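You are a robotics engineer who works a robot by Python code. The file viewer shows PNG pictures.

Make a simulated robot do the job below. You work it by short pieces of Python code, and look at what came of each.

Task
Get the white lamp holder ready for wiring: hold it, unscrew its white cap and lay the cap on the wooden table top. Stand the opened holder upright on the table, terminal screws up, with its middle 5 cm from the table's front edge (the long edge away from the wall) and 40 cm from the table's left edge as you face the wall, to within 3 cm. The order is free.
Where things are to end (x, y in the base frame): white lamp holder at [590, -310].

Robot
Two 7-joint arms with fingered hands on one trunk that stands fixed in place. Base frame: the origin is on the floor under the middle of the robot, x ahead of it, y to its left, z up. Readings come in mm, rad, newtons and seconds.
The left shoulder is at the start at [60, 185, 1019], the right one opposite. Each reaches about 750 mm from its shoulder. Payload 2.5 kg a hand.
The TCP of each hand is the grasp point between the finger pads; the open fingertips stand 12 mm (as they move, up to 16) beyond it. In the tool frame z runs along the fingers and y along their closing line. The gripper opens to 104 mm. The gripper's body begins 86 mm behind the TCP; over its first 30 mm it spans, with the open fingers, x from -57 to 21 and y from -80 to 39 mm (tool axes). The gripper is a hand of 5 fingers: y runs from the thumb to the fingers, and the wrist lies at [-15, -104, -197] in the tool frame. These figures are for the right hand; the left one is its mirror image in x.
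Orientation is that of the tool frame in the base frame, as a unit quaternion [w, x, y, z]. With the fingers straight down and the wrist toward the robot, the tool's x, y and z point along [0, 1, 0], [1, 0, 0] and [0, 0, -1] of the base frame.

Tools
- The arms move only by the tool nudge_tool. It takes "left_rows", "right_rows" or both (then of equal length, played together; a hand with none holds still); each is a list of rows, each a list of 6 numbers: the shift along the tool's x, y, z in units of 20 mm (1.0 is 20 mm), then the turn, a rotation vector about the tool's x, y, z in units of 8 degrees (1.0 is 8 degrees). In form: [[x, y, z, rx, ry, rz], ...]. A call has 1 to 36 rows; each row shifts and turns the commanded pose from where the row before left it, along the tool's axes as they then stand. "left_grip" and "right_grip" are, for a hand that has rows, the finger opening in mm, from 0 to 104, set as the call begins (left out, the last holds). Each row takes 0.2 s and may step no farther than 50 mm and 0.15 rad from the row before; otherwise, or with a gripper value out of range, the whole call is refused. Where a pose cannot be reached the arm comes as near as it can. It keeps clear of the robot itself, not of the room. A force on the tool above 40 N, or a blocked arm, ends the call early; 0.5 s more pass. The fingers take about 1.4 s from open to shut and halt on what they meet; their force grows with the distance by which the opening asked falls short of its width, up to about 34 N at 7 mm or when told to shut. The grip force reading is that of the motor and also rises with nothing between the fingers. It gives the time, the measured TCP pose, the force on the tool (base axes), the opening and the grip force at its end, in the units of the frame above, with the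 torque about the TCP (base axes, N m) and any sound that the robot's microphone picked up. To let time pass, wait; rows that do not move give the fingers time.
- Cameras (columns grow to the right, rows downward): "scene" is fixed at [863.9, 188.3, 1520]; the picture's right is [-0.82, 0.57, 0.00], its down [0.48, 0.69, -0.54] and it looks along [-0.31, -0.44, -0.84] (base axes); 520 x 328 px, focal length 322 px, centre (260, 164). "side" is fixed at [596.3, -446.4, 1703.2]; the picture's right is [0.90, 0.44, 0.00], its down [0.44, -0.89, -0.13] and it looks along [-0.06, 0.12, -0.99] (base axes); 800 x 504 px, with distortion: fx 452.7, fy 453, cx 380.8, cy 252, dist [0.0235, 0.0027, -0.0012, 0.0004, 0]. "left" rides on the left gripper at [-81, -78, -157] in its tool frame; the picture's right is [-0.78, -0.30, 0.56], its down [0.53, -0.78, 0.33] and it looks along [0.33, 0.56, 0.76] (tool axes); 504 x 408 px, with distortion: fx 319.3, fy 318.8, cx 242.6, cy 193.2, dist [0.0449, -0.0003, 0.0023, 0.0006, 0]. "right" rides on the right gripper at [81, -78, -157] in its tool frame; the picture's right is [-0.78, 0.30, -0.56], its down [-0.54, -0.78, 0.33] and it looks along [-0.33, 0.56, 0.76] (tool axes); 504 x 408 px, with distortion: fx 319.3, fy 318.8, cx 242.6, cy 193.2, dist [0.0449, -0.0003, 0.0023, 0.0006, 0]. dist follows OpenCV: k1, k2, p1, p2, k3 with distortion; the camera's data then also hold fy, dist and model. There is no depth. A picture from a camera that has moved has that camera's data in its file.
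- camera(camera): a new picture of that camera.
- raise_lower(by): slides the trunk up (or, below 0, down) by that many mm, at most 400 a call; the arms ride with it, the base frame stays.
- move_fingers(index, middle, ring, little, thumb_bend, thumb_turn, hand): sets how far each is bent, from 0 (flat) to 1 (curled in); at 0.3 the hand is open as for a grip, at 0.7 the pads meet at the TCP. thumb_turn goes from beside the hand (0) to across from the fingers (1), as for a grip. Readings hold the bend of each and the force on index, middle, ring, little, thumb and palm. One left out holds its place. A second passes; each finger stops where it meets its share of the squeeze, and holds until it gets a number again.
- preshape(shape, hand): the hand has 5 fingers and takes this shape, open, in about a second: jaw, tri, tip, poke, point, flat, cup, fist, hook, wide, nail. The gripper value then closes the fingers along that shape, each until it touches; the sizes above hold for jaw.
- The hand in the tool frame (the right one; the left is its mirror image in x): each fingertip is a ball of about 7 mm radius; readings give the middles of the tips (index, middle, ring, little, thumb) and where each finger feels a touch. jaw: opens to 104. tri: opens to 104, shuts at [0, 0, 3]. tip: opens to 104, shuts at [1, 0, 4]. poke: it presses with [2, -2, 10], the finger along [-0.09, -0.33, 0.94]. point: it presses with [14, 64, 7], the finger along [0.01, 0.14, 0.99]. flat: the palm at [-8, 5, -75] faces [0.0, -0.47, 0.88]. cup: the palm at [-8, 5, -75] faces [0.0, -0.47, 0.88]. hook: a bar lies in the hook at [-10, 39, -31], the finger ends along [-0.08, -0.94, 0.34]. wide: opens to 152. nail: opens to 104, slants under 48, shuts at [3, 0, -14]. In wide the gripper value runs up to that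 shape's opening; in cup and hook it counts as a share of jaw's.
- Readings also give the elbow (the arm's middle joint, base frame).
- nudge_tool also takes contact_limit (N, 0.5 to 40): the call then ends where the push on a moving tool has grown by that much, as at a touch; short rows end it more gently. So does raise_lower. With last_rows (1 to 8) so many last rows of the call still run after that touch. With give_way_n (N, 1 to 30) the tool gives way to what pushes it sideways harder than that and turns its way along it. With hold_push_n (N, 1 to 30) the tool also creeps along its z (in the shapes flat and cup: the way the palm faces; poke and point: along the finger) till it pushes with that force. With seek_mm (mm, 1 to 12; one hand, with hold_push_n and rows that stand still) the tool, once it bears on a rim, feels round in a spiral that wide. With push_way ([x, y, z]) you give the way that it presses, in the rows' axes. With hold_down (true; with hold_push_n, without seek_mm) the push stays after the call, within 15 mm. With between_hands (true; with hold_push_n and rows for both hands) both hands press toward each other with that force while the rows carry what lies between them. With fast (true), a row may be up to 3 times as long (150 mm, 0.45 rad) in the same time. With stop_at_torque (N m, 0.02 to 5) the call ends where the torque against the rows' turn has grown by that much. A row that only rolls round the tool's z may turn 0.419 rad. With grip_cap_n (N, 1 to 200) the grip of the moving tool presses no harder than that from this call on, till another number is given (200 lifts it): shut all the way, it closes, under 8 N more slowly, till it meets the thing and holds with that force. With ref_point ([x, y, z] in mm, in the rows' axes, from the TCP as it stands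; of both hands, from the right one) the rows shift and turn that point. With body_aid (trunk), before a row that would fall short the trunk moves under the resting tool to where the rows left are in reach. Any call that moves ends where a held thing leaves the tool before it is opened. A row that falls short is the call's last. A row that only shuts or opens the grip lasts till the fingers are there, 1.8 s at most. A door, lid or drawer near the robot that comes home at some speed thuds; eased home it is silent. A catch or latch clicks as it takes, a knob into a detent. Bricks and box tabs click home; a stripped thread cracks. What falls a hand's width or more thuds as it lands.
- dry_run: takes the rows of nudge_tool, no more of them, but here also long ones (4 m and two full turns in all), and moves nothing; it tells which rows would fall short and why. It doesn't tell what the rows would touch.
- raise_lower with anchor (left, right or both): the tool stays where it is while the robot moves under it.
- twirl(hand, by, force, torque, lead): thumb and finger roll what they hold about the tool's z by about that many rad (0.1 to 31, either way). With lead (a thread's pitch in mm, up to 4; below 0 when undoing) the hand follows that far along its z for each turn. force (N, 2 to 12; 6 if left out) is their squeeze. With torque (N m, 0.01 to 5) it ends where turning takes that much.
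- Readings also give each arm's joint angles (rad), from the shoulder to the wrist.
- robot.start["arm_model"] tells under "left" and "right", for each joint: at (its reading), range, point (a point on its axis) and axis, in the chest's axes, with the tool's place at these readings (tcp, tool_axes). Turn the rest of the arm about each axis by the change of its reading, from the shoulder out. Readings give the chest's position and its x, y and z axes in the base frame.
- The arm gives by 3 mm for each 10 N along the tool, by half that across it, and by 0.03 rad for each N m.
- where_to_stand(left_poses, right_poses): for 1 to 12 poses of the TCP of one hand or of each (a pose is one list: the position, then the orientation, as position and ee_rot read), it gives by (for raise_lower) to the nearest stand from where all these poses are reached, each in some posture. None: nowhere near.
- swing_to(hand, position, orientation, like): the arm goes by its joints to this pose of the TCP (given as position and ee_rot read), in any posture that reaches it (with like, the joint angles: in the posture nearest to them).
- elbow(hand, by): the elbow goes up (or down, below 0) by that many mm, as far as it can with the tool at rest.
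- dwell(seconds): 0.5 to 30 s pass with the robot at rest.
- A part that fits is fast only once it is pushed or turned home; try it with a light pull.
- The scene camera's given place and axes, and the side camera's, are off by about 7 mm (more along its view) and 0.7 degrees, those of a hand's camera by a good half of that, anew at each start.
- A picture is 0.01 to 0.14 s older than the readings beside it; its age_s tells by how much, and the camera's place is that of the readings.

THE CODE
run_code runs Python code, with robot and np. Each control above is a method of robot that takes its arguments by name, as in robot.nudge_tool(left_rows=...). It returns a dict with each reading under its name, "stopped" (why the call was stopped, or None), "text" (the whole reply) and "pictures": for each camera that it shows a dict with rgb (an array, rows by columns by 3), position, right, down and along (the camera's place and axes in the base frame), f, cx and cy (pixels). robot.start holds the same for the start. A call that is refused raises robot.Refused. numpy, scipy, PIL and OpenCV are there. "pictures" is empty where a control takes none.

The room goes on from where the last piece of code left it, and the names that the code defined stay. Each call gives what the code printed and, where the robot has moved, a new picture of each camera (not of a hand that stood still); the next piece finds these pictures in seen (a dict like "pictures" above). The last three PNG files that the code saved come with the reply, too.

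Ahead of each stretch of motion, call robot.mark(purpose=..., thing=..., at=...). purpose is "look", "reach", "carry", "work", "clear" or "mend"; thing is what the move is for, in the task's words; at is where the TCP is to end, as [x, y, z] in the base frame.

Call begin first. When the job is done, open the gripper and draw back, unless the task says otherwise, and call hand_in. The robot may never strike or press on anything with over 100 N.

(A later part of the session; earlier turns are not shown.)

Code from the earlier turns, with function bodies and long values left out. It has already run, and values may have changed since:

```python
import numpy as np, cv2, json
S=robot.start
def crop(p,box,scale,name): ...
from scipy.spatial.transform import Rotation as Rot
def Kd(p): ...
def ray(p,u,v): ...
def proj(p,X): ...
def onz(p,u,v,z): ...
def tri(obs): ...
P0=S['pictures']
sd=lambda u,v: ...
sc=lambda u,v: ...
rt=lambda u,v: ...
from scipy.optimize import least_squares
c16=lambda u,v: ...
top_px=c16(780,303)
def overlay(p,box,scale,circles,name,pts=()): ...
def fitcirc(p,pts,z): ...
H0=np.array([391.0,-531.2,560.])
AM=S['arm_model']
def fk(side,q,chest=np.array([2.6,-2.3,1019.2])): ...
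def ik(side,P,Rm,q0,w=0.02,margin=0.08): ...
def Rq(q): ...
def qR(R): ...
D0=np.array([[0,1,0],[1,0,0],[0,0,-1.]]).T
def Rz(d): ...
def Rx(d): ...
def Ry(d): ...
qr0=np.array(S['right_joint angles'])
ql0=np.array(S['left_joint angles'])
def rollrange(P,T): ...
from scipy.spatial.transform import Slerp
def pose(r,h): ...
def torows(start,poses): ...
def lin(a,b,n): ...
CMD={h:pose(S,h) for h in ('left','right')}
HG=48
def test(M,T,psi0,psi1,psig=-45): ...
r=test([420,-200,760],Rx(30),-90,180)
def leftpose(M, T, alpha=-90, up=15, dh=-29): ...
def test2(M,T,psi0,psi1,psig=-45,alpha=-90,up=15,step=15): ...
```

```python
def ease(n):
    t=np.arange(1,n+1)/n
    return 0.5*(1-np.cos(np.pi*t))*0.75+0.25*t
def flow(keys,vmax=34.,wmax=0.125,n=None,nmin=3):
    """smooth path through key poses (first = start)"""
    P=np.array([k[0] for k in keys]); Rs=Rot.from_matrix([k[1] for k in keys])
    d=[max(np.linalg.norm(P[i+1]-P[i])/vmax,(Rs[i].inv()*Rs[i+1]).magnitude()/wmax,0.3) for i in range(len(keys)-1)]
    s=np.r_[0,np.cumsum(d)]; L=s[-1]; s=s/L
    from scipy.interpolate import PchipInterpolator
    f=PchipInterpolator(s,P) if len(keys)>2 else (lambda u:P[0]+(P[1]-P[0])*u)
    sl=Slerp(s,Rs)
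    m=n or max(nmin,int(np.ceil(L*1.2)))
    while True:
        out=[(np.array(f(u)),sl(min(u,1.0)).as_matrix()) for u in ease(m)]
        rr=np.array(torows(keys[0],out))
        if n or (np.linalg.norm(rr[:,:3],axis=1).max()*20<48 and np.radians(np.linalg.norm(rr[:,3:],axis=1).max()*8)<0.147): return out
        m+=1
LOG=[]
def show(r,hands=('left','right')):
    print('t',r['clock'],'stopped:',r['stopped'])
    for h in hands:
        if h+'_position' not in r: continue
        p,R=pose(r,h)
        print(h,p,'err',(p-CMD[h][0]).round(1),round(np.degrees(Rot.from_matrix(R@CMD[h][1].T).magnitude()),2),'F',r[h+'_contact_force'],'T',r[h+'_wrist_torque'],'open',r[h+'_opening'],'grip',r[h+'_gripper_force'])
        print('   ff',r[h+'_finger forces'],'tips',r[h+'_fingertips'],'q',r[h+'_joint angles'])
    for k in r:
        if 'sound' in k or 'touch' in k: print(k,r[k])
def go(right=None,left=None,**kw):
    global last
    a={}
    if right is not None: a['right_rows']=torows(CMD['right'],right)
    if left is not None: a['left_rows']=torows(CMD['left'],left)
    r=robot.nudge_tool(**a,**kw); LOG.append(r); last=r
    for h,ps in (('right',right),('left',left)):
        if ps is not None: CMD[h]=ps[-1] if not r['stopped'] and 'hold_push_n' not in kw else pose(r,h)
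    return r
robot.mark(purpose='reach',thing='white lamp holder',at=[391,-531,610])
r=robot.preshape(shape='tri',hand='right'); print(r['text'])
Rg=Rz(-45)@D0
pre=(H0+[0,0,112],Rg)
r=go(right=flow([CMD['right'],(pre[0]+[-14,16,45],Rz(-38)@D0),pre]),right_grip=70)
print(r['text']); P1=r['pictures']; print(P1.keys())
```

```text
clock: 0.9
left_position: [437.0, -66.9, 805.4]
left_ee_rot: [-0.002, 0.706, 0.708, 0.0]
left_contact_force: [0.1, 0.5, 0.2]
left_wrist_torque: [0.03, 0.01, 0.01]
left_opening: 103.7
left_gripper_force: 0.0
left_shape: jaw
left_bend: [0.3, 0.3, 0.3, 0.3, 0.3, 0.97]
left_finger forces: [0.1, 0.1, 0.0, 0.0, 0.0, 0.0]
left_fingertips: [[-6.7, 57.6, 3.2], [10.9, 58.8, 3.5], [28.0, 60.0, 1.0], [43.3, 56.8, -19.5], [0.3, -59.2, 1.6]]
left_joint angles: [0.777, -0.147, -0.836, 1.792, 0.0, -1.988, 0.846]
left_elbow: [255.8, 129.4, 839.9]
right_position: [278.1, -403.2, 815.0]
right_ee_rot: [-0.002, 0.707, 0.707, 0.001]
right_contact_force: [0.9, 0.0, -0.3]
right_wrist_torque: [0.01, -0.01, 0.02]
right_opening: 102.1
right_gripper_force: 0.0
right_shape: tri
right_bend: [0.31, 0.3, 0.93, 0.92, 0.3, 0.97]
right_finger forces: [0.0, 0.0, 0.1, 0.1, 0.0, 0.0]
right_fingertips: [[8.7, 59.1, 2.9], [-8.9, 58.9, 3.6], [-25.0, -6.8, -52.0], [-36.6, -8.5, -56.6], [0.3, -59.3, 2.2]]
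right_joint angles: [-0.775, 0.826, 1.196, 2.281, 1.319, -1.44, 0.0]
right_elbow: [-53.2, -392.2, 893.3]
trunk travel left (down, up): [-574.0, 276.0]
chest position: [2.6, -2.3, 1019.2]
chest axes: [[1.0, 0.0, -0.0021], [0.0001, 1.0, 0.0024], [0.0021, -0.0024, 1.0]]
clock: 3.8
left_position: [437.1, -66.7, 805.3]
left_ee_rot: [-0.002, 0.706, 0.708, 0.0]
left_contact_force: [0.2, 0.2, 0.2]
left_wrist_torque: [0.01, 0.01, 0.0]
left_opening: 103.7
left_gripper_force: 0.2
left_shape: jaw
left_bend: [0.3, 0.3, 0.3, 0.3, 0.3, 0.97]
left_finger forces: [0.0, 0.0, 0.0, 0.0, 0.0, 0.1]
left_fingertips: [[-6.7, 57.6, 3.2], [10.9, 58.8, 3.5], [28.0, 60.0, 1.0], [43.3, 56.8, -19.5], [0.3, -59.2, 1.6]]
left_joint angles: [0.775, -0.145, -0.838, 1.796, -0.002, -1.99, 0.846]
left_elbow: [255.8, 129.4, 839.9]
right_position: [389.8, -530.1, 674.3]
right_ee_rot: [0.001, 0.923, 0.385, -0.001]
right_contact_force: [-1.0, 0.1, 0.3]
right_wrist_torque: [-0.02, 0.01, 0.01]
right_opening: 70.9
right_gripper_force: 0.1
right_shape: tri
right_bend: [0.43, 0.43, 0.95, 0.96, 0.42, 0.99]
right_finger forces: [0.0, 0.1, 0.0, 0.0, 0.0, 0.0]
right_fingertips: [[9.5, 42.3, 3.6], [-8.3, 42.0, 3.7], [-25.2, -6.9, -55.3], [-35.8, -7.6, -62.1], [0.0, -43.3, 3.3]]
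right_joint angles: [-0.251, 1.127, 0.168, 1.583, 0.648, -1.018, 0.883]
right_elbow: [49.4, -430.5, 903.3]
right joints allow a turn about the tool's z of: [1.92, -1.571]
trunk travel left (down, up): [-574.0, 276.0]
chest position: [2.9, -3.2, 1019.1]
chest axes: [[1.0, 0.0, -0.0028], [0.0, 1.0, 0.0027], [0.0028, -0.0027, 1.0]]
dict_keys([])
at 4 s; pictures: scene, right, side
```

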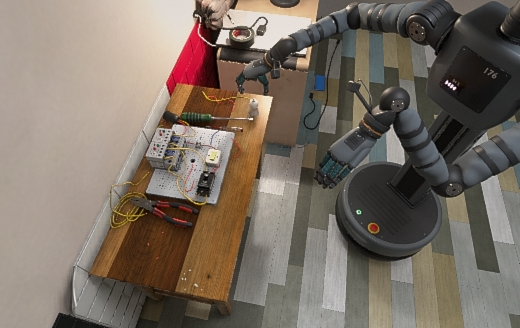

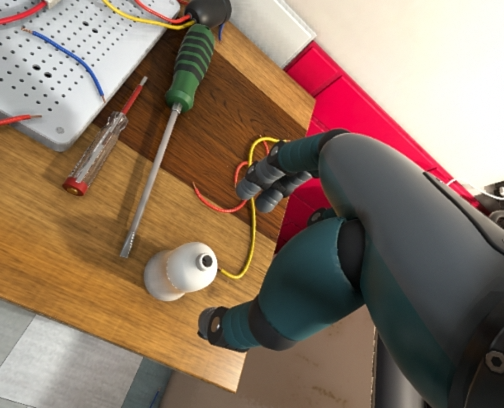

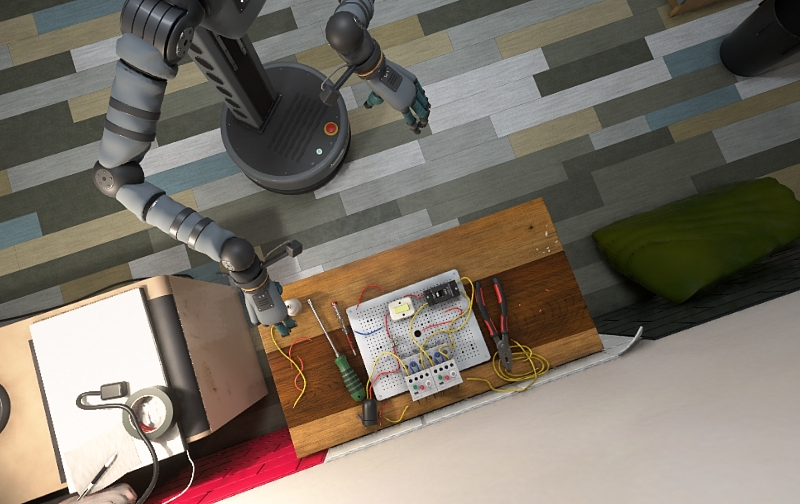

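```python
P1=dict(seen); r1=last
p=P1['right']; print({k:v for k,v in p.items() if k!='rgb'})
crop(p,(110,215,250,355),7,'a.png')
crop(p,(0,0,300,300),4,'b.png')
crop(P0['right'],(170,20,350,270),5,'c.png')
print(tri([(p,206,261),(P0['right'],*top_px)]))
```

```text
{'position': array([ 390.3, -416.1,  831.6]), 'right': array([-0.335, -0.758,  0.56 ]), 'down': array([-0.929,  0.168, -0.329]), 'along': array([ 0.156, -0.63 , -0.76 ]), 'f': 319.3, 'cx': 242.6, 'cy': 193.2, 'fy': 318.8, 'dist': array([ 0.045, -0.   ,  0.002,  0.001,  0.   ]), 'model': 'radial', 'age_s': 0.034}
(array([ 389.724, -529.509,  631.675]), [np.float64(0.2), np.float64(0.2)])
at 4 s; pictures: a.png, b.png, c.png
```

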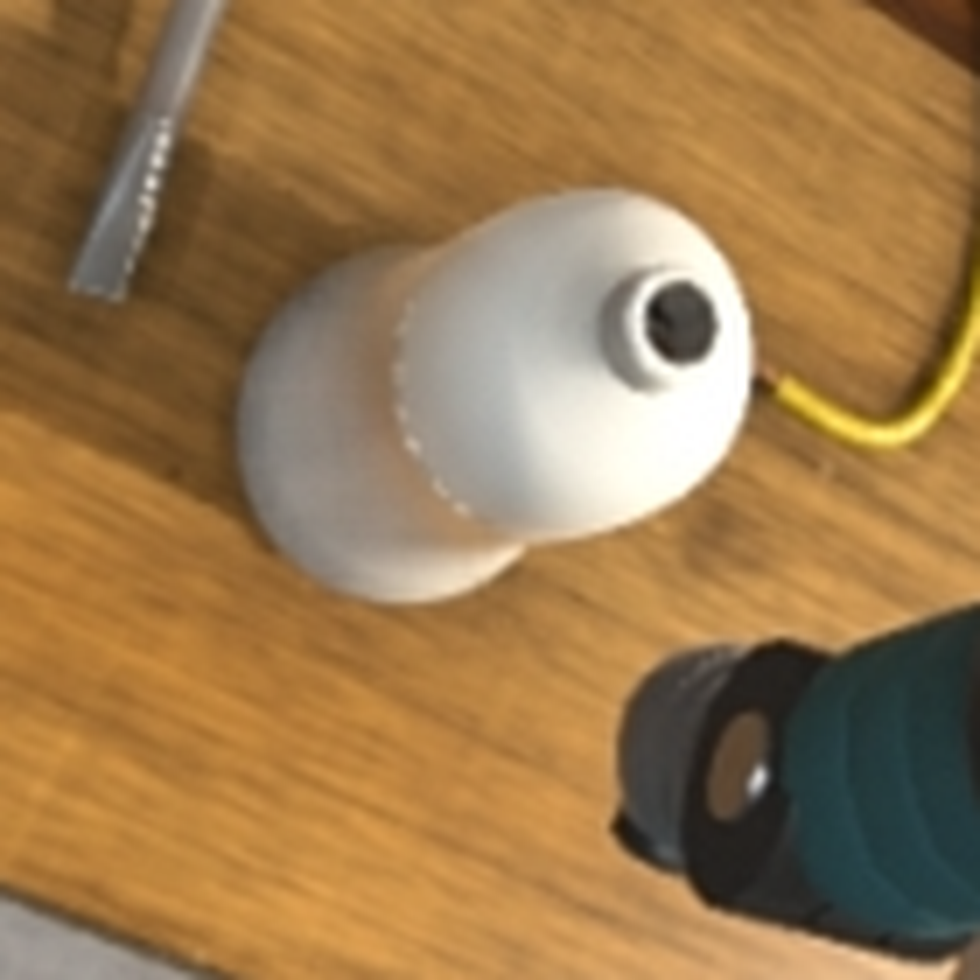

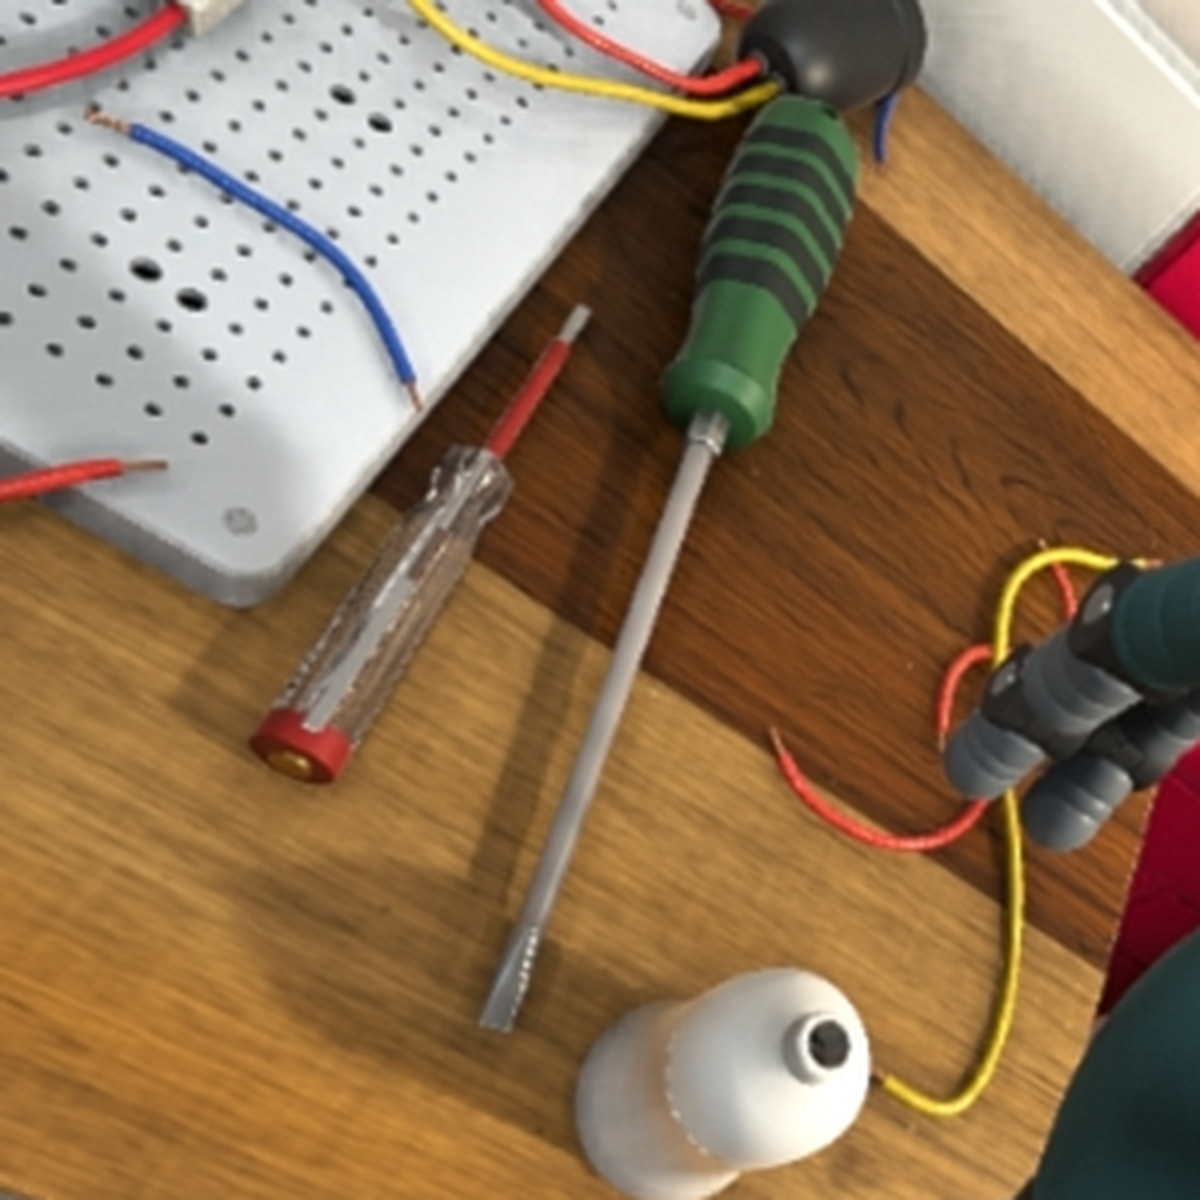

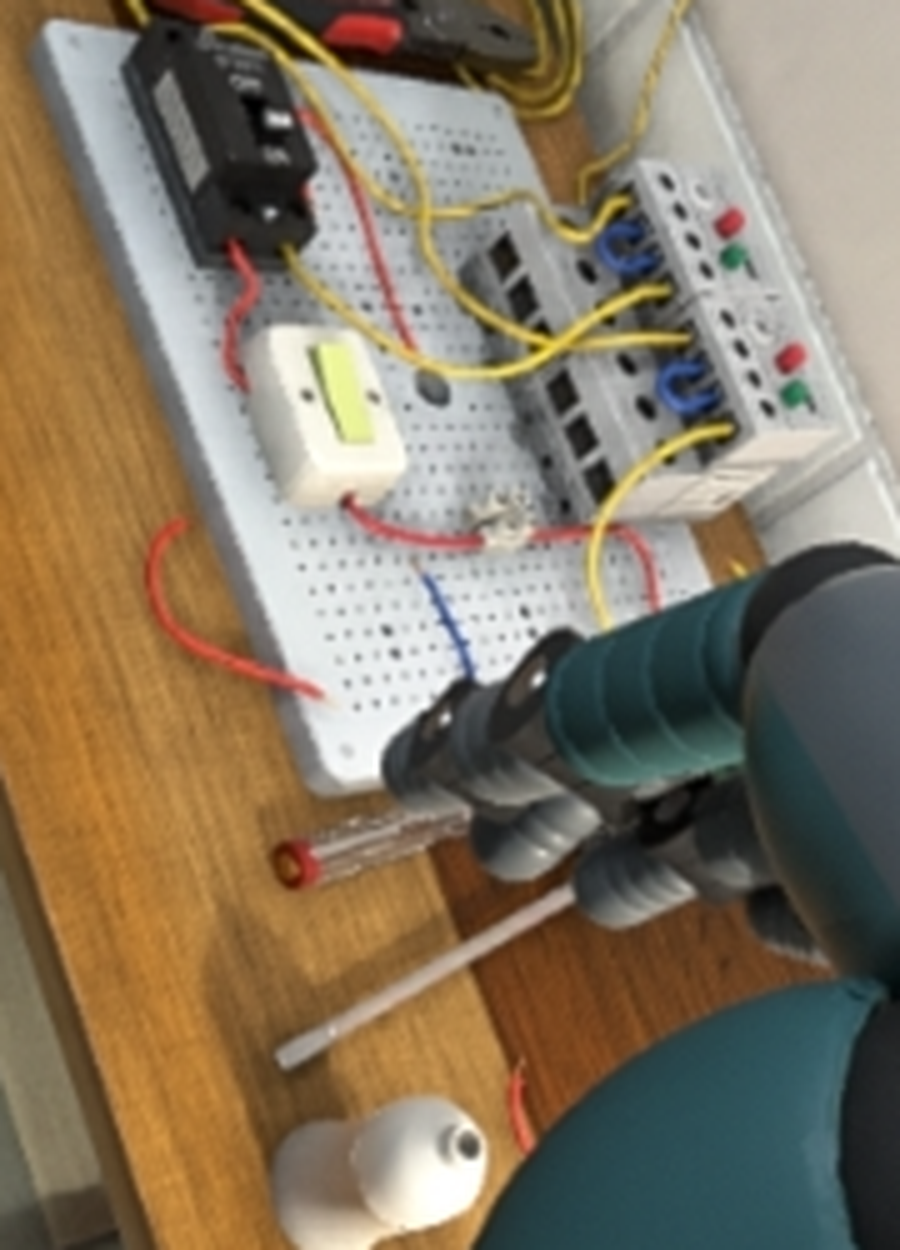

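```python
pR1=P1['right']
b4=lambda u,v:(pR1,u/4-.5,v/4-.5)
a7=lambda u,v:(pR1,110+u/7-.5,215+v/7-.5)
c5=lambda u,v:(P0['right'],170+u/5-.5,20+v/5-.5)
pp,RR=pose(r1,'right')
tips=np.array(r1['right_fingertips'])@RR.T+pp
print(proj(pR1,tips))
obs={
 'top':[a7(681,322),(P0['right'],*top_px),(P0['side'],270+358/20-.5,285+437/20-.5),(P0['scene'],235+370/20-.5,85+290/20-.5)],
 'drv':[a7(96,294),rt(277,434),sd(236,358),sc(692,236)],
 'tester':[b4(293,763),rt(288,198),sd(311,367),sc(649,279)],
 'screw':[b4(239,521),c5(346,750),sd(362,394),sc(608,298)],
 'hole1':[b4(146,269),c5(387,630),sd(414,421)],
 'hole2':[b4(191,299),c5(395,654),sd(423,419)],
 'redtip':[b4(773,730),rt(566,430),sd(243,480)],
 'FR':[(pR1,236.5,391.5),sd(58,354),sc(772,147)],
 'FL':[sd(936,51),sc(588,966)],
 'BL':[sd(1122,510),sc(38,853)],
 'BR':[sd(203,836),sc(388,96),(pR1,315.5,98.5)],
 'bighole':[c5(433,388),sd(563,461),sc(451,402)],
 'green':[c5(795,395),sd(555,622),sc(336,286)],
}
def adj(p,a):
    q=dict(p); B=np.array([p['right'],p['down'],p['along']]).T
    q['position']=p['position']+B@a[:3]; B2=B@Rot.from_rotvec(a[3:]).as_matrix()
    q['right'],q['down'],q['along']=B2.T; return q
def cid(p): return 0 if p['f']==319.3 else (1 if p['f']>400 else 2)
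names=list(obs); X0=np.array([tri(obs[n])[0] for n in names])
sig=np.array([[2.5,2.5,3,.004,.004,.004],[4,4,7,.007,.007,.007],[4,4,7,.007,.007,.007]])
flat=['redtip','FR','FL','BL','BR']
tipobs=[(tips[0],(245.8,189.6)),(tips[1],(265.3,202.3))]
def res(x,usetips):
    A=x[:18].reshape(3,6)*sig; X=x[18:-1].reshape(-1,3); zt=x[-1]; out=[x[:18]]
    for n,Xi in zip(names,X):
        for p,u,v in obs[n]: out.append((proj(adj(p,A[cid(p)]),Xi)[0]-[u,v])/0.6)
        if n in flat: out.append([(Xi[2]-zt-(1 if n=='redtip' else 0))/1.0])
    if usetips:
        for Xi,uv in tipobs: out.append((proj(adj(pR1,A[0]),Xi)[0]-uv)/2.0)
    return np.concatenate(out)
for ut in (0,1):
    rr=least_squares(res,np.r_[np.zeros(18),X0.ravel(),560],args=(ut,),loss='soft_l1')
    A=rr.x[:18].reshape(3,6)*sig; X=rr.x[18:-1].reshape(-1,3)
    cov=np.linalg.inv(rr.jac.T@rr.jac)
    print(A,'table z',rr.x[-1],'+-',np.sqrt(cov[-1,-1]),'rms',np.sqrt(np.mean(rr.fun**2)))
    for n,Xi in zip(names,X):
        if n in ('top','FR','FL','BL','BR'): print(n,Xi)
    print('top sd',np.sqrt(np.diag(cov)[18:21]))
    pa=adj(pR1,A[0]); zt=rr.x[-1]
    print('base',fitcirc(pa,[a7(*q)[1:] for q in [(380,246),(320,274),(262,345),(237,430),(255,515),(310,575),(400,603),(470,588),(520,548)]],zt+1))
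    for h in (33,36,39): print('rim',h,fitcirc(pa,[a7(*q)[1:] for q in [(410,300),(400,330),(397,375),(402,412),(413,445),(441,490),(462,510)]],zt+h))
CAL=A.copy()
```

```text
[[245.099 187.757]
 [264.853 202.05 ]
 [340.601 263.723]
 [367.327 273.344]
 [212.079 321.991]]
[[-0.054  0.604  0.279 -0.002  0.002  0.002]
 [-0.551  0.731 -7.826  0.001 -0.001  0.   ]
 [ 3.227 -0.315  3.151  0.003  0.004 -0.006]] table z 562.0792086101086 +- 3.9167913177350795 rms 0.7743503200406348
top [ 388.848 -530.551  631.639]
FR [ 277.297 -558.397  562.02 ]
FL [838.037   5.107 561.926]
BL [1126.947 -285.501  562.092]
BR [ 566.119 -845.143  562.136]
top sd [1.285 1.332 3.435]
base (array([ 388.851, -530.024,   21.202]), np.float64(0.5530406397324334))
rim 33 (array([ 388.769, -534.728,   19.056]), np.float64(0.07278498471285033))
rim 36 (array([ 388.782, -533.221,   18.814]), np.float64(0.07186006373726528))
rim 39 (array([ 388.795, -531.714,   18.572]), np.float64(0.07093514278498958))
[[-1.017 -0.522 -0.225 -0.002  0.004  0.002]
 [-0.095  0.652 -8.772  0.    -0.001 -0.   ]
 [ 3.132 -0.041  1.943  0.002  0.003 -0.006]] table z 562.5106962970794 +- 3.0040256614577165 rms 0.7720690683847731
top [ 389.909 -530.372  631.442]
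FR [ 278.267 -558.066  562.443]
FL [839.292   5.773 562.361]
BL [1128.458 -284.978  562.534]
BR [ 567.258 -845.057  562.634]
top sd [0.917 1.307 2.355]
base (array([ 389.871, -529.623,   21.204]), np.float64(0.5505612001450615))
rim 33 (array([ 389.826, -534.251,   19.041]), np.float64(0.0728726579982677))
rim 36 (array([ 389.842, -532.738,   18.799]), np.float64(0.07194577179705774))
rim 39 (array([ 389.858, -531.224,   18.557]), np.float64(0.07101888556282532))
at 4 s; pictures: none, as the robot has not moved
```

```python
H0=np.array([389.9,-530.1,562.4])
pa=adj(pR1,CAL[0])
# largest radius at each height that stays inside the silhouette
sil=np.array([(380,246),(420,247),(470,228),(520,200),(570,188),(620,190),(670,210),(715,255),(742,305),(753,360),(745,410),(715,465),(670,505),(610,532),(560,541),(525,543),(500,570),(460,592),(400,603),(350,595),(300,567),(258,520),(238,450),(240,400),(262,345),(320,274)],float)
silpx=np.array([a7(*q)[1:] for q in sil],np.float32)
t=np.linspace(0,2*np.pi,72)
for h in range(0,70,3):
    best=0
    for r_ in np.arange(3,25,0.1):
        q=proj(pa,H0+[0,0,h]+r_*np.stack([np.cos(t),np.sin(t),0*t],1))
        if min(cv2.pointPolygonTest(silpx,(float(a),float(b)),True) for a,b in q)>-0.4: best=r_
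    print(h,round(best,1),end=' | ')
prof=[(0,21.3,'red'),(41,18.2,'blue'),(47,17.7,'blue'),(53,16.5,'green'),(58,14,'green'),(64,5.5,'green'),(69,5,'red')]
overlay(pa,(135,230,230,310),11,[(H0+[0,0,h],r,c) for h,r,c in prof],'a.png')
overlay(adj(P0['right'],CAL[0]),(215,230,280,280),16,[(H0+[0,0,h],r,c) for h,r,c in prof],'b.png')
```

```text
0 20.5 | 3 20.8 | 6 20.1 | 9 19.6 | 12 19.0 | 15 18.4 | 18 18.2 | 21 18.0 | 24 17.8 | 27 17.7 | 30 17.7 | 33 17.8 | 36 18.0 | 39 18.1 | 42 18.2 | 45 18.2 | 48 18.0 | 51 17.7 | 54 16.5 | 57 14.9 | 60 13.1 | 63 11.3 | 66 9.5 | 69 7.7 |
at 4 s; pictures: a.png, b.png
```

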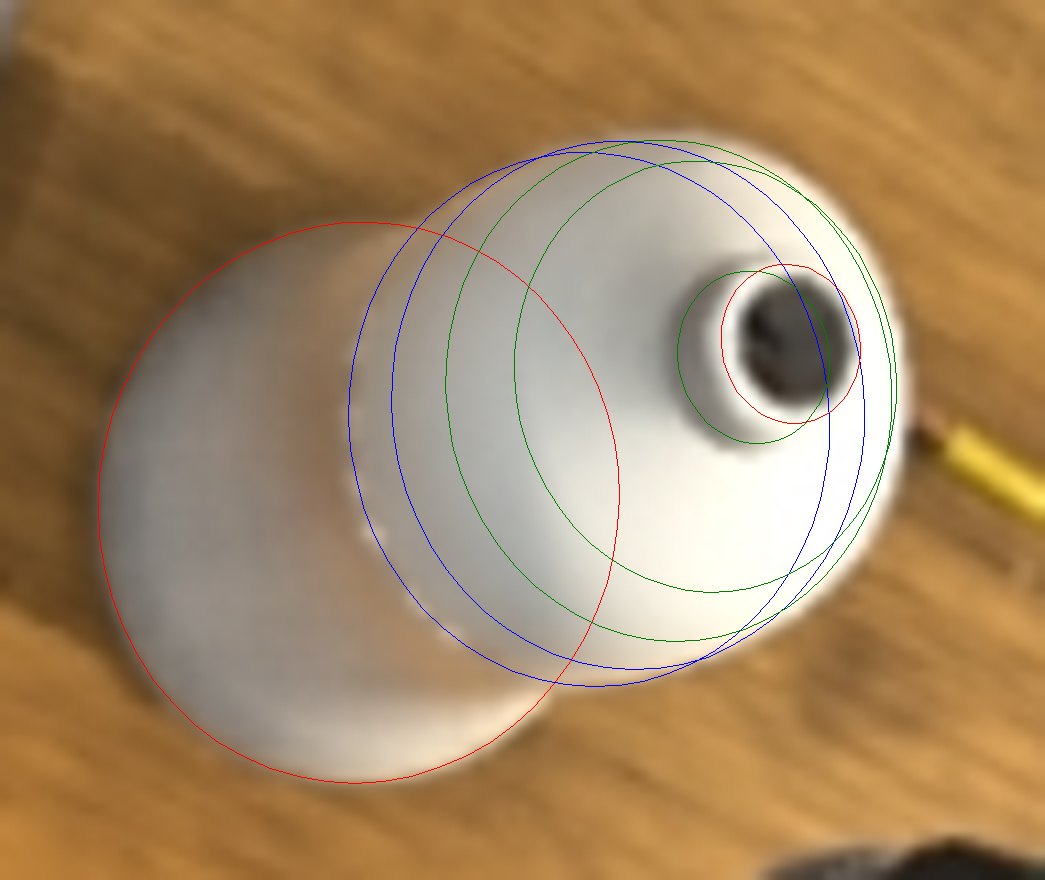

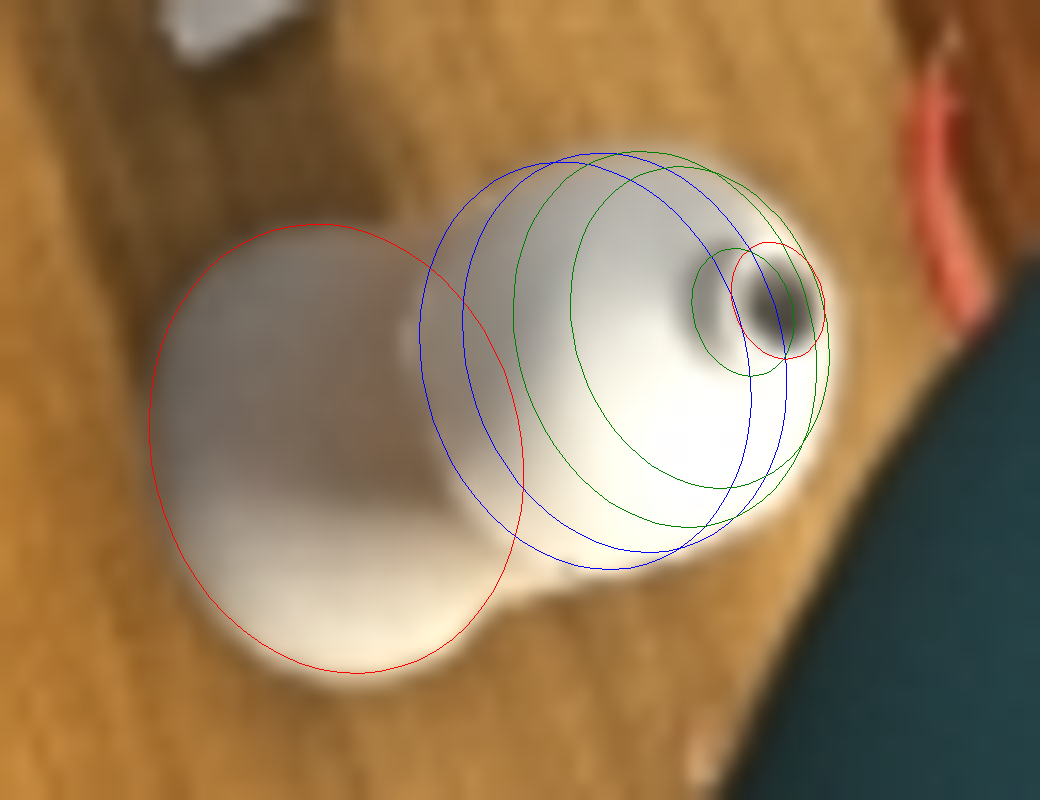

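```python
off=pose(r1,'right')[0]-CMD['right'][0]
G=(H0+[0,0,49.3]-Rg[:,0]*0.5-off,Rg)
r=go(right=flow([CMD['right'],G],vmax=18),right_grip=60); show(r,['right'])
r=go(right=[G],right_grip=0,grip_cap_n=15); show(r,['right']); print(r['text'])
```

```text
t 5.2 stopped: None
right [ 390.  -531.   609.7] err [-0.7  0.6  0.3] 0.31 F [0.1, -0.5, 0.6] T [0.01, 0.01, 0.01] open 59.2 grip 0.0
   ff [0.0, 0.0, 0.1, 0.1, 0.1, 0.0] tips [[8.9, 37.4, 3.9], [-7.4, 37.2, 4.1], [-25.2, -6.9, -55.3], [-35.8, -7.6, -62.1], [0.6, -37.9, 3.5]] q [-0.131, 0.995, 0.016, 1.412, 0.527, -0.88, 0.859]
t 7.3 stopped: None
right [ 390.  -531.1  610.1] err [-0.7  0.5  0.7] 0.39 F [0.5, -1.3, 0.2] T [-0.03, -0.04, 0.0] open 24.8 grip 14.8
   ff [7.2, 7.4, 0.1, 0.1, 14.2, 0.0] tips [[9.2, 18.5, 4.5], [-8.8, 18.4, 3.9], [-25.0, -6.9, -60.0], [-37.0, -7.3, -67.2], [0.9, -22.8, 3.2]] q [-0.133, 0.995, 0.017, 1.412, 0.527, -0.88, 0.859]
right_touch [[5.6, 15.0, 4.3], [-5.6, 15.5, 4.0], None, None, [1.1, -18.0, 3.0]]
clock: 7.3
left_position: [437.1, -66.8, 805.4]
left_ee_rot: [-0.002, 0.706, 0.708, 0.0]
left_contact_force: [0.1, 0.2, -0.9]
left_mean force: [0.0, -0.14, -0.06]
left_wrist_torque: [0.0, 0.01, 0.01]
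left_opening: 103.7
left_gripper_force: 0.0
left_shape: jaw
left_bend: [0.3, 0.3, 0.3, 0.3, 0.3, 0.97]
left_finger forces: [0.0, 0.1, 0.1, 0.0, 0.1, 0.0]
left_fingertips: [[-6.7, 57.6, 3.2], [10.9, 58.8, 3.5], [28.0, 60.0, 1.0], [43.3, 56.8, -19.5], [0.3, -59.2, 1.6]]
left_joint angles: [0.775, -0.145, -0.838, 1.796, -0.002, -1.99, 0.846]
left_elbow: [255.8, 129.4, 839.9]
right_position: [390.0, -531.1, 610.1]
right_ee_rot: [0.003, 0.924, 0.384, -0.001]
right_contact_force: [0.5, -1.3, 0.2]
right_mean force: [0.02, -0.08, 0.19]
right_wrist_torque: [-0.03, -0.04, 0.0]
right_opening: 24.8
right_gripper_force: 14.8
right_shape: tri
right_bend: [0.61, 0.6, 0.98, 1.0, 0.59, 1.0]
right_finger forces: [7.2, 7.4, 0.1, 0.1, 14.2, 0.0]
right_fingertips: [[9.2, 18.5, 4.5], [-8.8, 18.4, 3.9], [-25.0, -6.9, -60.0], [-37.0, -7.3, -67.2], [0.9, -22.8, 3.2]]
right_touch: [[5.6, 15.0, 4.3], [-5.6, 15.5, 4.0], -, -, [1.1, -18.0, 3.0]]
right_joint angles: [-0.133, 0.995, 0.017, 1.412, 0.527, -0.88, 0.859]
right_elbow: [59.8, -413.2, 873.5]
right joints allow a turn about the tool's z of: [1.571, -0.349]
trunk travel left (down, up): [-574.0, 276.0]
chest position: [2.9, -3.1, 1019.1]
chest axes: [[1.0, 0.0, -0.0029], [0.0, 1.0, 0.0027], [0.0029, -0.0027, 1.0]]
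at 7 s; pictures: scene, right, side
```

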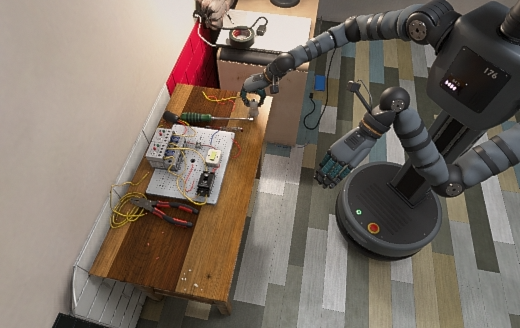

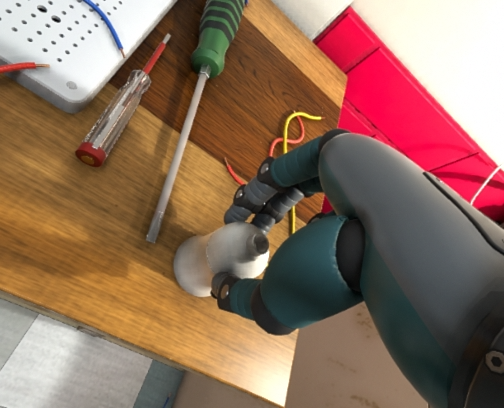

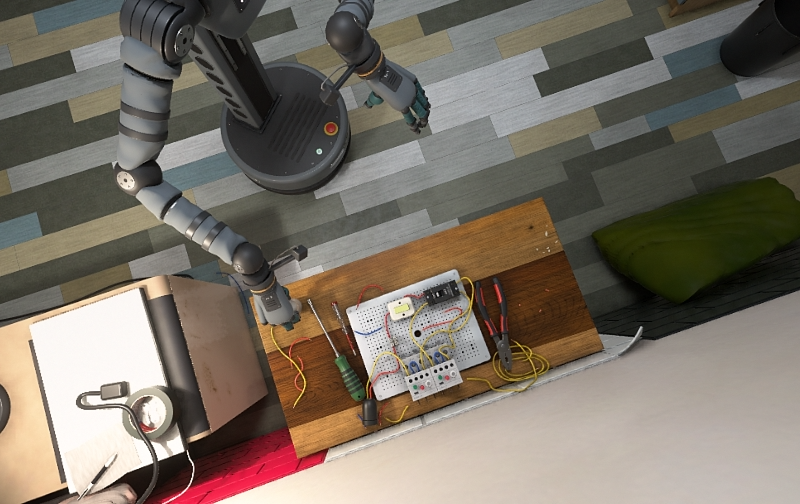

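```python
P2=dict(seen); r2=last
pa=adj(P2['right'],CAL[0])
pp,RR=pose(r2,'right')
crop(P2['right'],(160,195,290,320),8,'a.png')
overlay(pa,(160,195,290,320),8,[(H0+[0,0,h],r,c) for h,r,c in prof],'b.png',pts=[(RR@np.array(t_)+pp,'yellow') for t_ in r2['right_touch'] if t_ is not None])
```

```text
at 7 s; pictures: a.png, b.png
```

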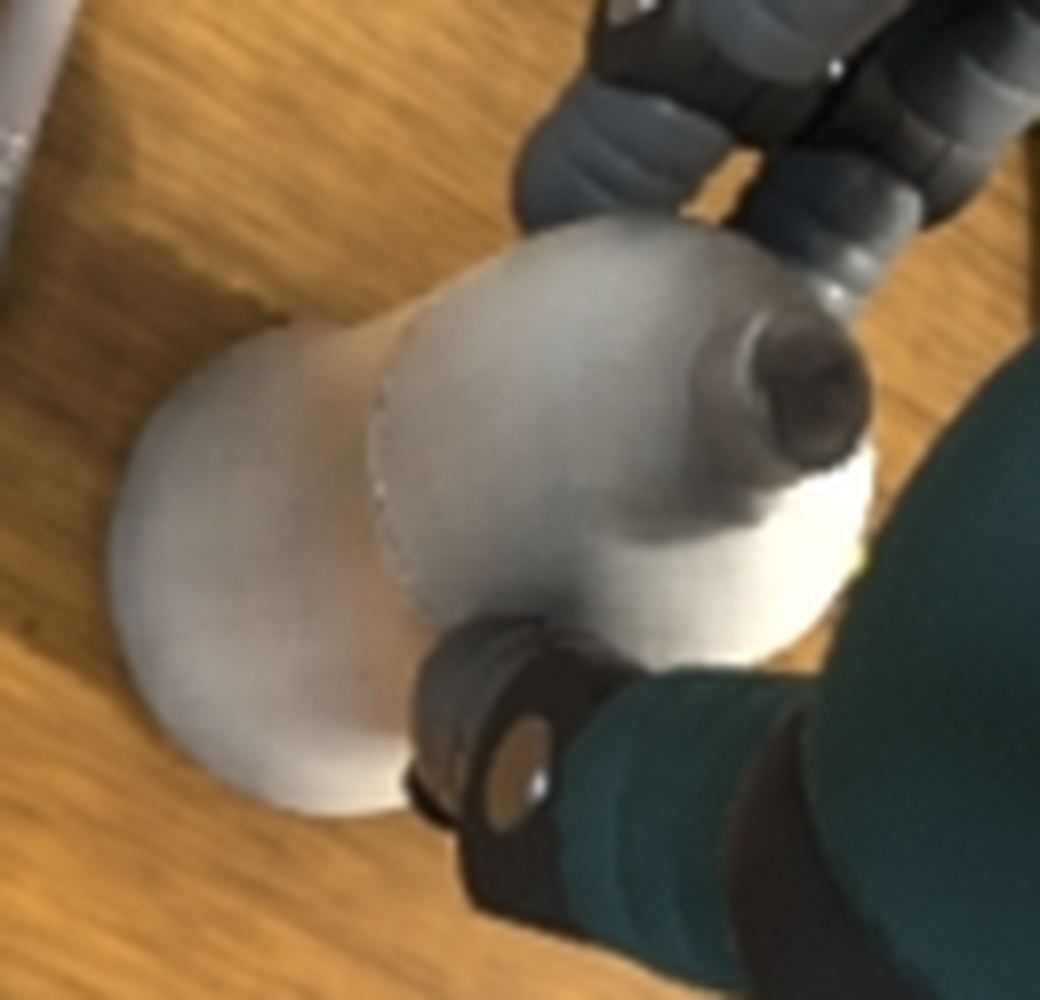

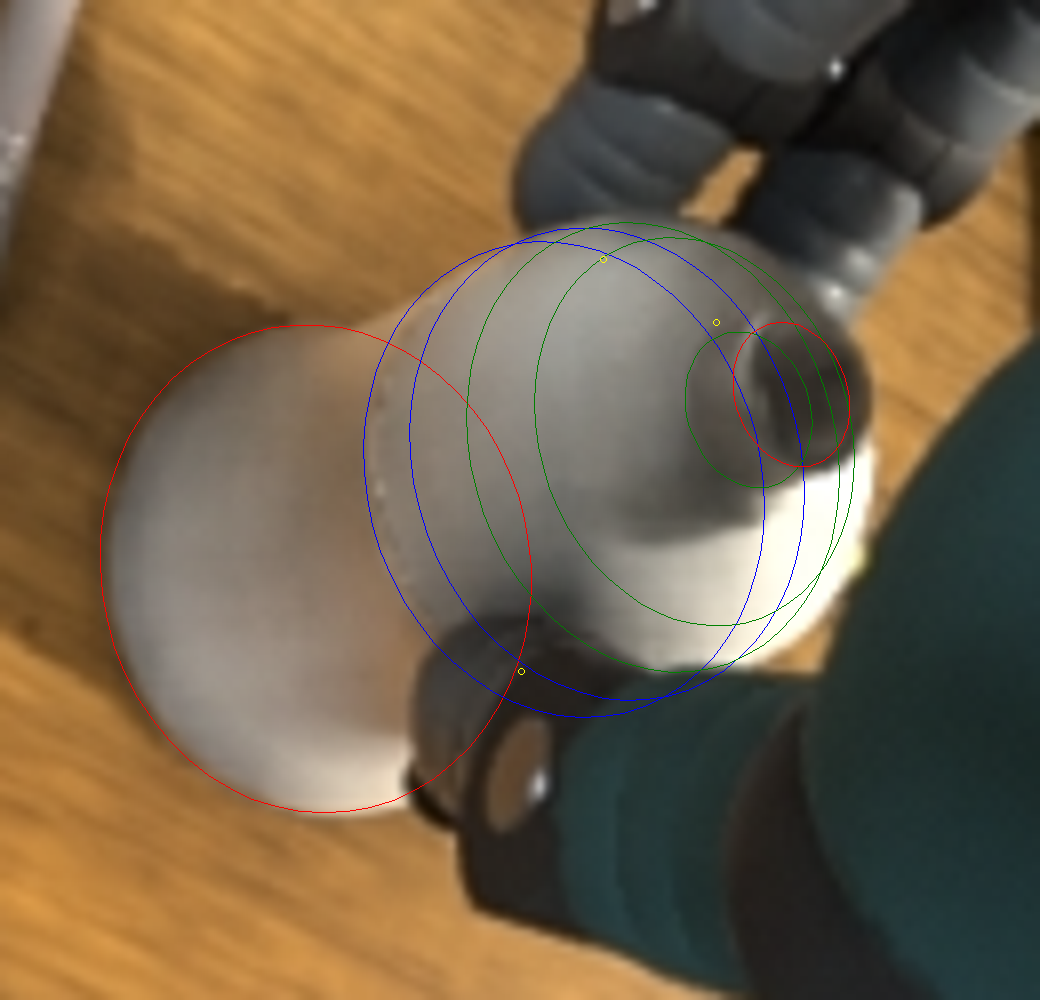

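```python
def totool(p,pp,RR):
    q=dict(p); q['position']=RR.T@(p['position']-pp)
    for k in('right','down','along'): q[k]=RR.T@p[k]
    return q
a8=lambda u,v:(160+u/8-.5,195+v/8-.5)
seam=[a8(*q) for q in [(440,287),(400,350),(384,398),(373,445),(379,490),(390,545),(410,585)]]
basep=[a8(*q) for q in [(290,325),(220,350),(150,420),(112,520),(115,610),(160,720),(240,790),(340,817),(400,806)]]
for nm,pc in (('raw',P2['right']),('adj',pa)):
    pt=totool(pc,pp,RR); print(nm,pt['position'])
    for z in (3,5,7,9,11): print(' seam z',z,fitcirc(pt,seam,z))
    for z in (44,47,50): print(' base z',z,fitcirc(pt,basep,z))
    for z in (-24,-22,-20,-18): print(' top',z,onz(pt,*a8(812,388),z))
print(tri([(pa,*a8(812,388)),(adj(pR1,CAL[0]),*a7(681,322)[1:])]))
```

```text
raw [  80.278  -79.096 -159.613]
 seam z 3 (array([ 1.172, -1.906, 17.765]), np.float64(0.26849759841039855))
 seam z 5 (array([ 0.199, -0.957, 17.983]), np.float64(0.27179983771671345))
 seam z 7 (array([-0.774, -0.007, 18.202]), np.float64(0.27510215975730645))
 seam z 9 (array([-1.747,  0.942, 18.42 ]), np.float64(0.2784042830474647))
 seam z 11 (array([-2.72 ,  1.891, 18.639]), np.float64(0.2817066097650134))
 base z 44 (array([ 0.902, -1.839, 21.195]), np.float64(0.07013384286772606))
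 base z 47 (array([-0.268, -0.701, 21.508]), np.float64(0.07116717674501061))
 base z 50 (array([-1.437,  0.437, 21.82 ]), np.float64(0.07220051569241193))
 top -24 [  0.372  -0.891 -24.   ]
 top -22 [ -0.806   0.262 -22.   ]
 top -20 [ -1.985   1.416 -20.   ]
 top -18 [ -3.163   2.569 -18.   ]
adj [  81.422  -79.117 -159.393]
 seam z 3 (array([ 1.575, -2.033, 17.752]), np.float64(0.2693734195293196))
 seam z 5 (array([ 0.591, -1.084, 17.97 ]), np.float64(0.2726909980619858))
 seam z 7 (array([-0.392, -0.135, 18.189]), np.float64(0.2760085062801565))
 seam z 9 (array([-1.375,  0.815, 18.408]), np.float64(0.27932608131131786))
 seam z 11 (array([-2.359,  1.764, 18.626]), np.float64(0.2826436809874018))
 base z 44 (array([ 1.175, -1.919, 21.201]), np.float64(0.07636837990535739))
 base z 47 (array([-0.009, -0.78 , 21.513]), np.float64(0.07749479406013648))
 base z 50 (array([-1.192,  0.358, 21.826]), np.float64(0.07862121345661421))
 top -24 [  0.794  -1.01  -24.   ]
 top -22 [ -0.397   0.143 -22.   ]
 top -20 [ -1.588   1.297 -20.   ]
 top -18 [ -2.779   2.451 -18.   ]
(array([ 389.937, -527.058,  637.208]), [np.float64(0.1), np.float64(0.1)])
at 7 s; pictures: none, as the robot has not moved
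```

```python
AX_R=np.array([0.2,-1.0])   # holder axis in right tool
HB=46.3                      # foot along right tool z
def leftgrip(foot,T,h=17.5,alpha=-90,up=15):
    R=T@Rz(alpha+90)@Rx(-90-up)@D0
    c=foot+T[:,2]*(h+1.0)
    return c-R@np.array([0,-1.0,3.8]),R
def test3(M,tilt,psi0,psi1,step=20):
    M=np.array(M,float);T=Rx(tilt); Rm=T@Rz(psi0)@D0
    foot=M+Rm@np.r_[AX_R,HB]
    up=(CMD['right'][0]+[0,0,50],CMD['right'][1])
    ps=[up]+lin(up,(M,Rm),3)
    L=leftgrip(foot,T); Lpre=(L[0]-L[1][:,2]*60,L[1])
    pl=lin(CMD['left'],Lpre,len(ps))+[L]; ps.append(ps[-1]); n=len(ps)
    angs=list(np.arange(psi0+step,psi1+1,step)); angs=angs+list(np.linspace(angs[-1],psi0,7)[1:])+[psi0+40,psi0+80]
    ps+=[(M,T@Rz(a)@D0) for a in angs]; pl+=[L]*len(angs)
    r=robot.dry_run(right_rows=torows(CMD['right'],ps),left_rows=torows(CMD['left'],pl))
    print(M,tilt,psi0,psi1,'first stroke row',n+1); print('   ',[l for l in r['text'].split('\n') if 'fingertips' not in l])
for M in ([430,-190,770],[445,-210,760]):
    for tilt in (10,18):
        test3(M,tilt,-75,165); test3(M,tilt,-95,185)
```

```text
[ 430. -190.  770.] 10 -75 165 first stroke row 6
    ['every row is in reach']
[ 430. -190.  770.] 10 -95 185 first stroke row 6
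    ['every row is in reach']
[ 430. -190.  770.] 18 -75 165 first stroke row 6
    ['every row is in reach']
[ 430. -190.  770.] 18 -95 185 first stroke row 6
    ['every row is in reach']
[ 445. -210.  760.] 10 -75 165 first stroke row 6
    ['every row is in reach']
[ 445. -210.  760.] 10 -95 185 first stroke row 6
    ['every row is in reach']
[ 445. -210.  760.] 18 -75 165 first stroke row 6
    ['every row is in reach']
[ 445. -210.  760.] 18 -95 185 first stroke row 6
    ['every row is in reach']
at 7 s; pictures: scene, side
```

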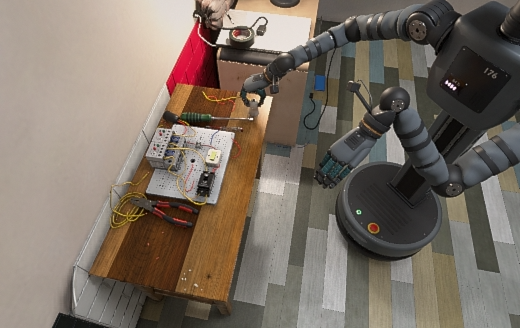

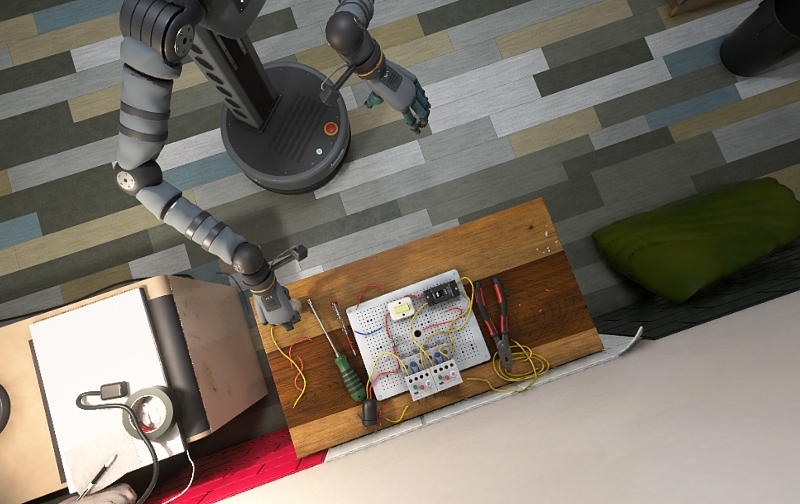

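```python
M=np.array([445.,-210,760]); T=Rx(15); psi0=-80
Rm=T@Rz(psi0)@D0
foot=M+Rm@np.r_[AX_R,HB]
L=leftgrip(foot,T); Lpre=(L[0]-L[1][:,2]*55,L[1])
robot.mark(purpose='carry',thing='white lamp holder',at=[float(v) for v in M])
r=robot.preshape(shape='tri',hand='left')
c=CMD['right']
rp=flow([c,(c[0]+[0,3,40],c[1]),(np.array([405.,-440,715]),Rx(4)@Rz(-55)@D0),(M,Rm)],vmax=28)
n=len(rp); print(n)
lp=flow([CMD['left'],Lpre],n=n)
rr=np.array(torows(CMD['left'],lp)); print(np.radians(np.linalg.norm(rr[:,3:],axis=1).max()*8))
r=go(right=rp,left=lp,left_grip=70); show(r)
```

```text
17
0.13203874180562064
t 12.7 stopped: None
left [ 447.  -142.2  733. ] err [ 1.   0.8 -0.4] 0.16 F [-1.3, -0.4, -0.7] T [-0.01, 0.0, -0.01] open 71.5 grip 0.0
   ff [0.0, 0.0, 0.0, 0.0, 0.0, 0.0] tips [[-9.3, 42.1, 4.5], [9.0, 42.3, 3.0], [25.2, -7.3, -55.1], [36.4, -8.1, -61.5], [0.3, -43.0, 2.6]] q [0.527, 0.33, -1.222, 1.384, 0.894, 0.257, 1.307]
right [ 444.3 -207.   760.4] err [-0.7  3.   0.4] 0.31 F [-0.4, 0.8, -1.0] T [0.01, 0.0, -0.05] open 25.0 grip 14.3
   ff [8.5, 8.3, 0.0, 0.1, 15.4, 0.0] tips [[8.8, 17.9, 4.0], [-8.8, 18.4, 3.9], [-25.0, -4.0, -65.9], [-36.7, -5.1, -71.1], [0.2, -22.8, 2.7]] q [1.093, 0.752, -1.1, 1.841, 0.93, -2.016, 2.276]
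right_touch [[5.5, 15.8, 4.1], [-5.6, 15.3, 4.0], None, None, [-0.1, -18.2, 2.7]]
at 13 s; pictures: scene, right, left, side
```

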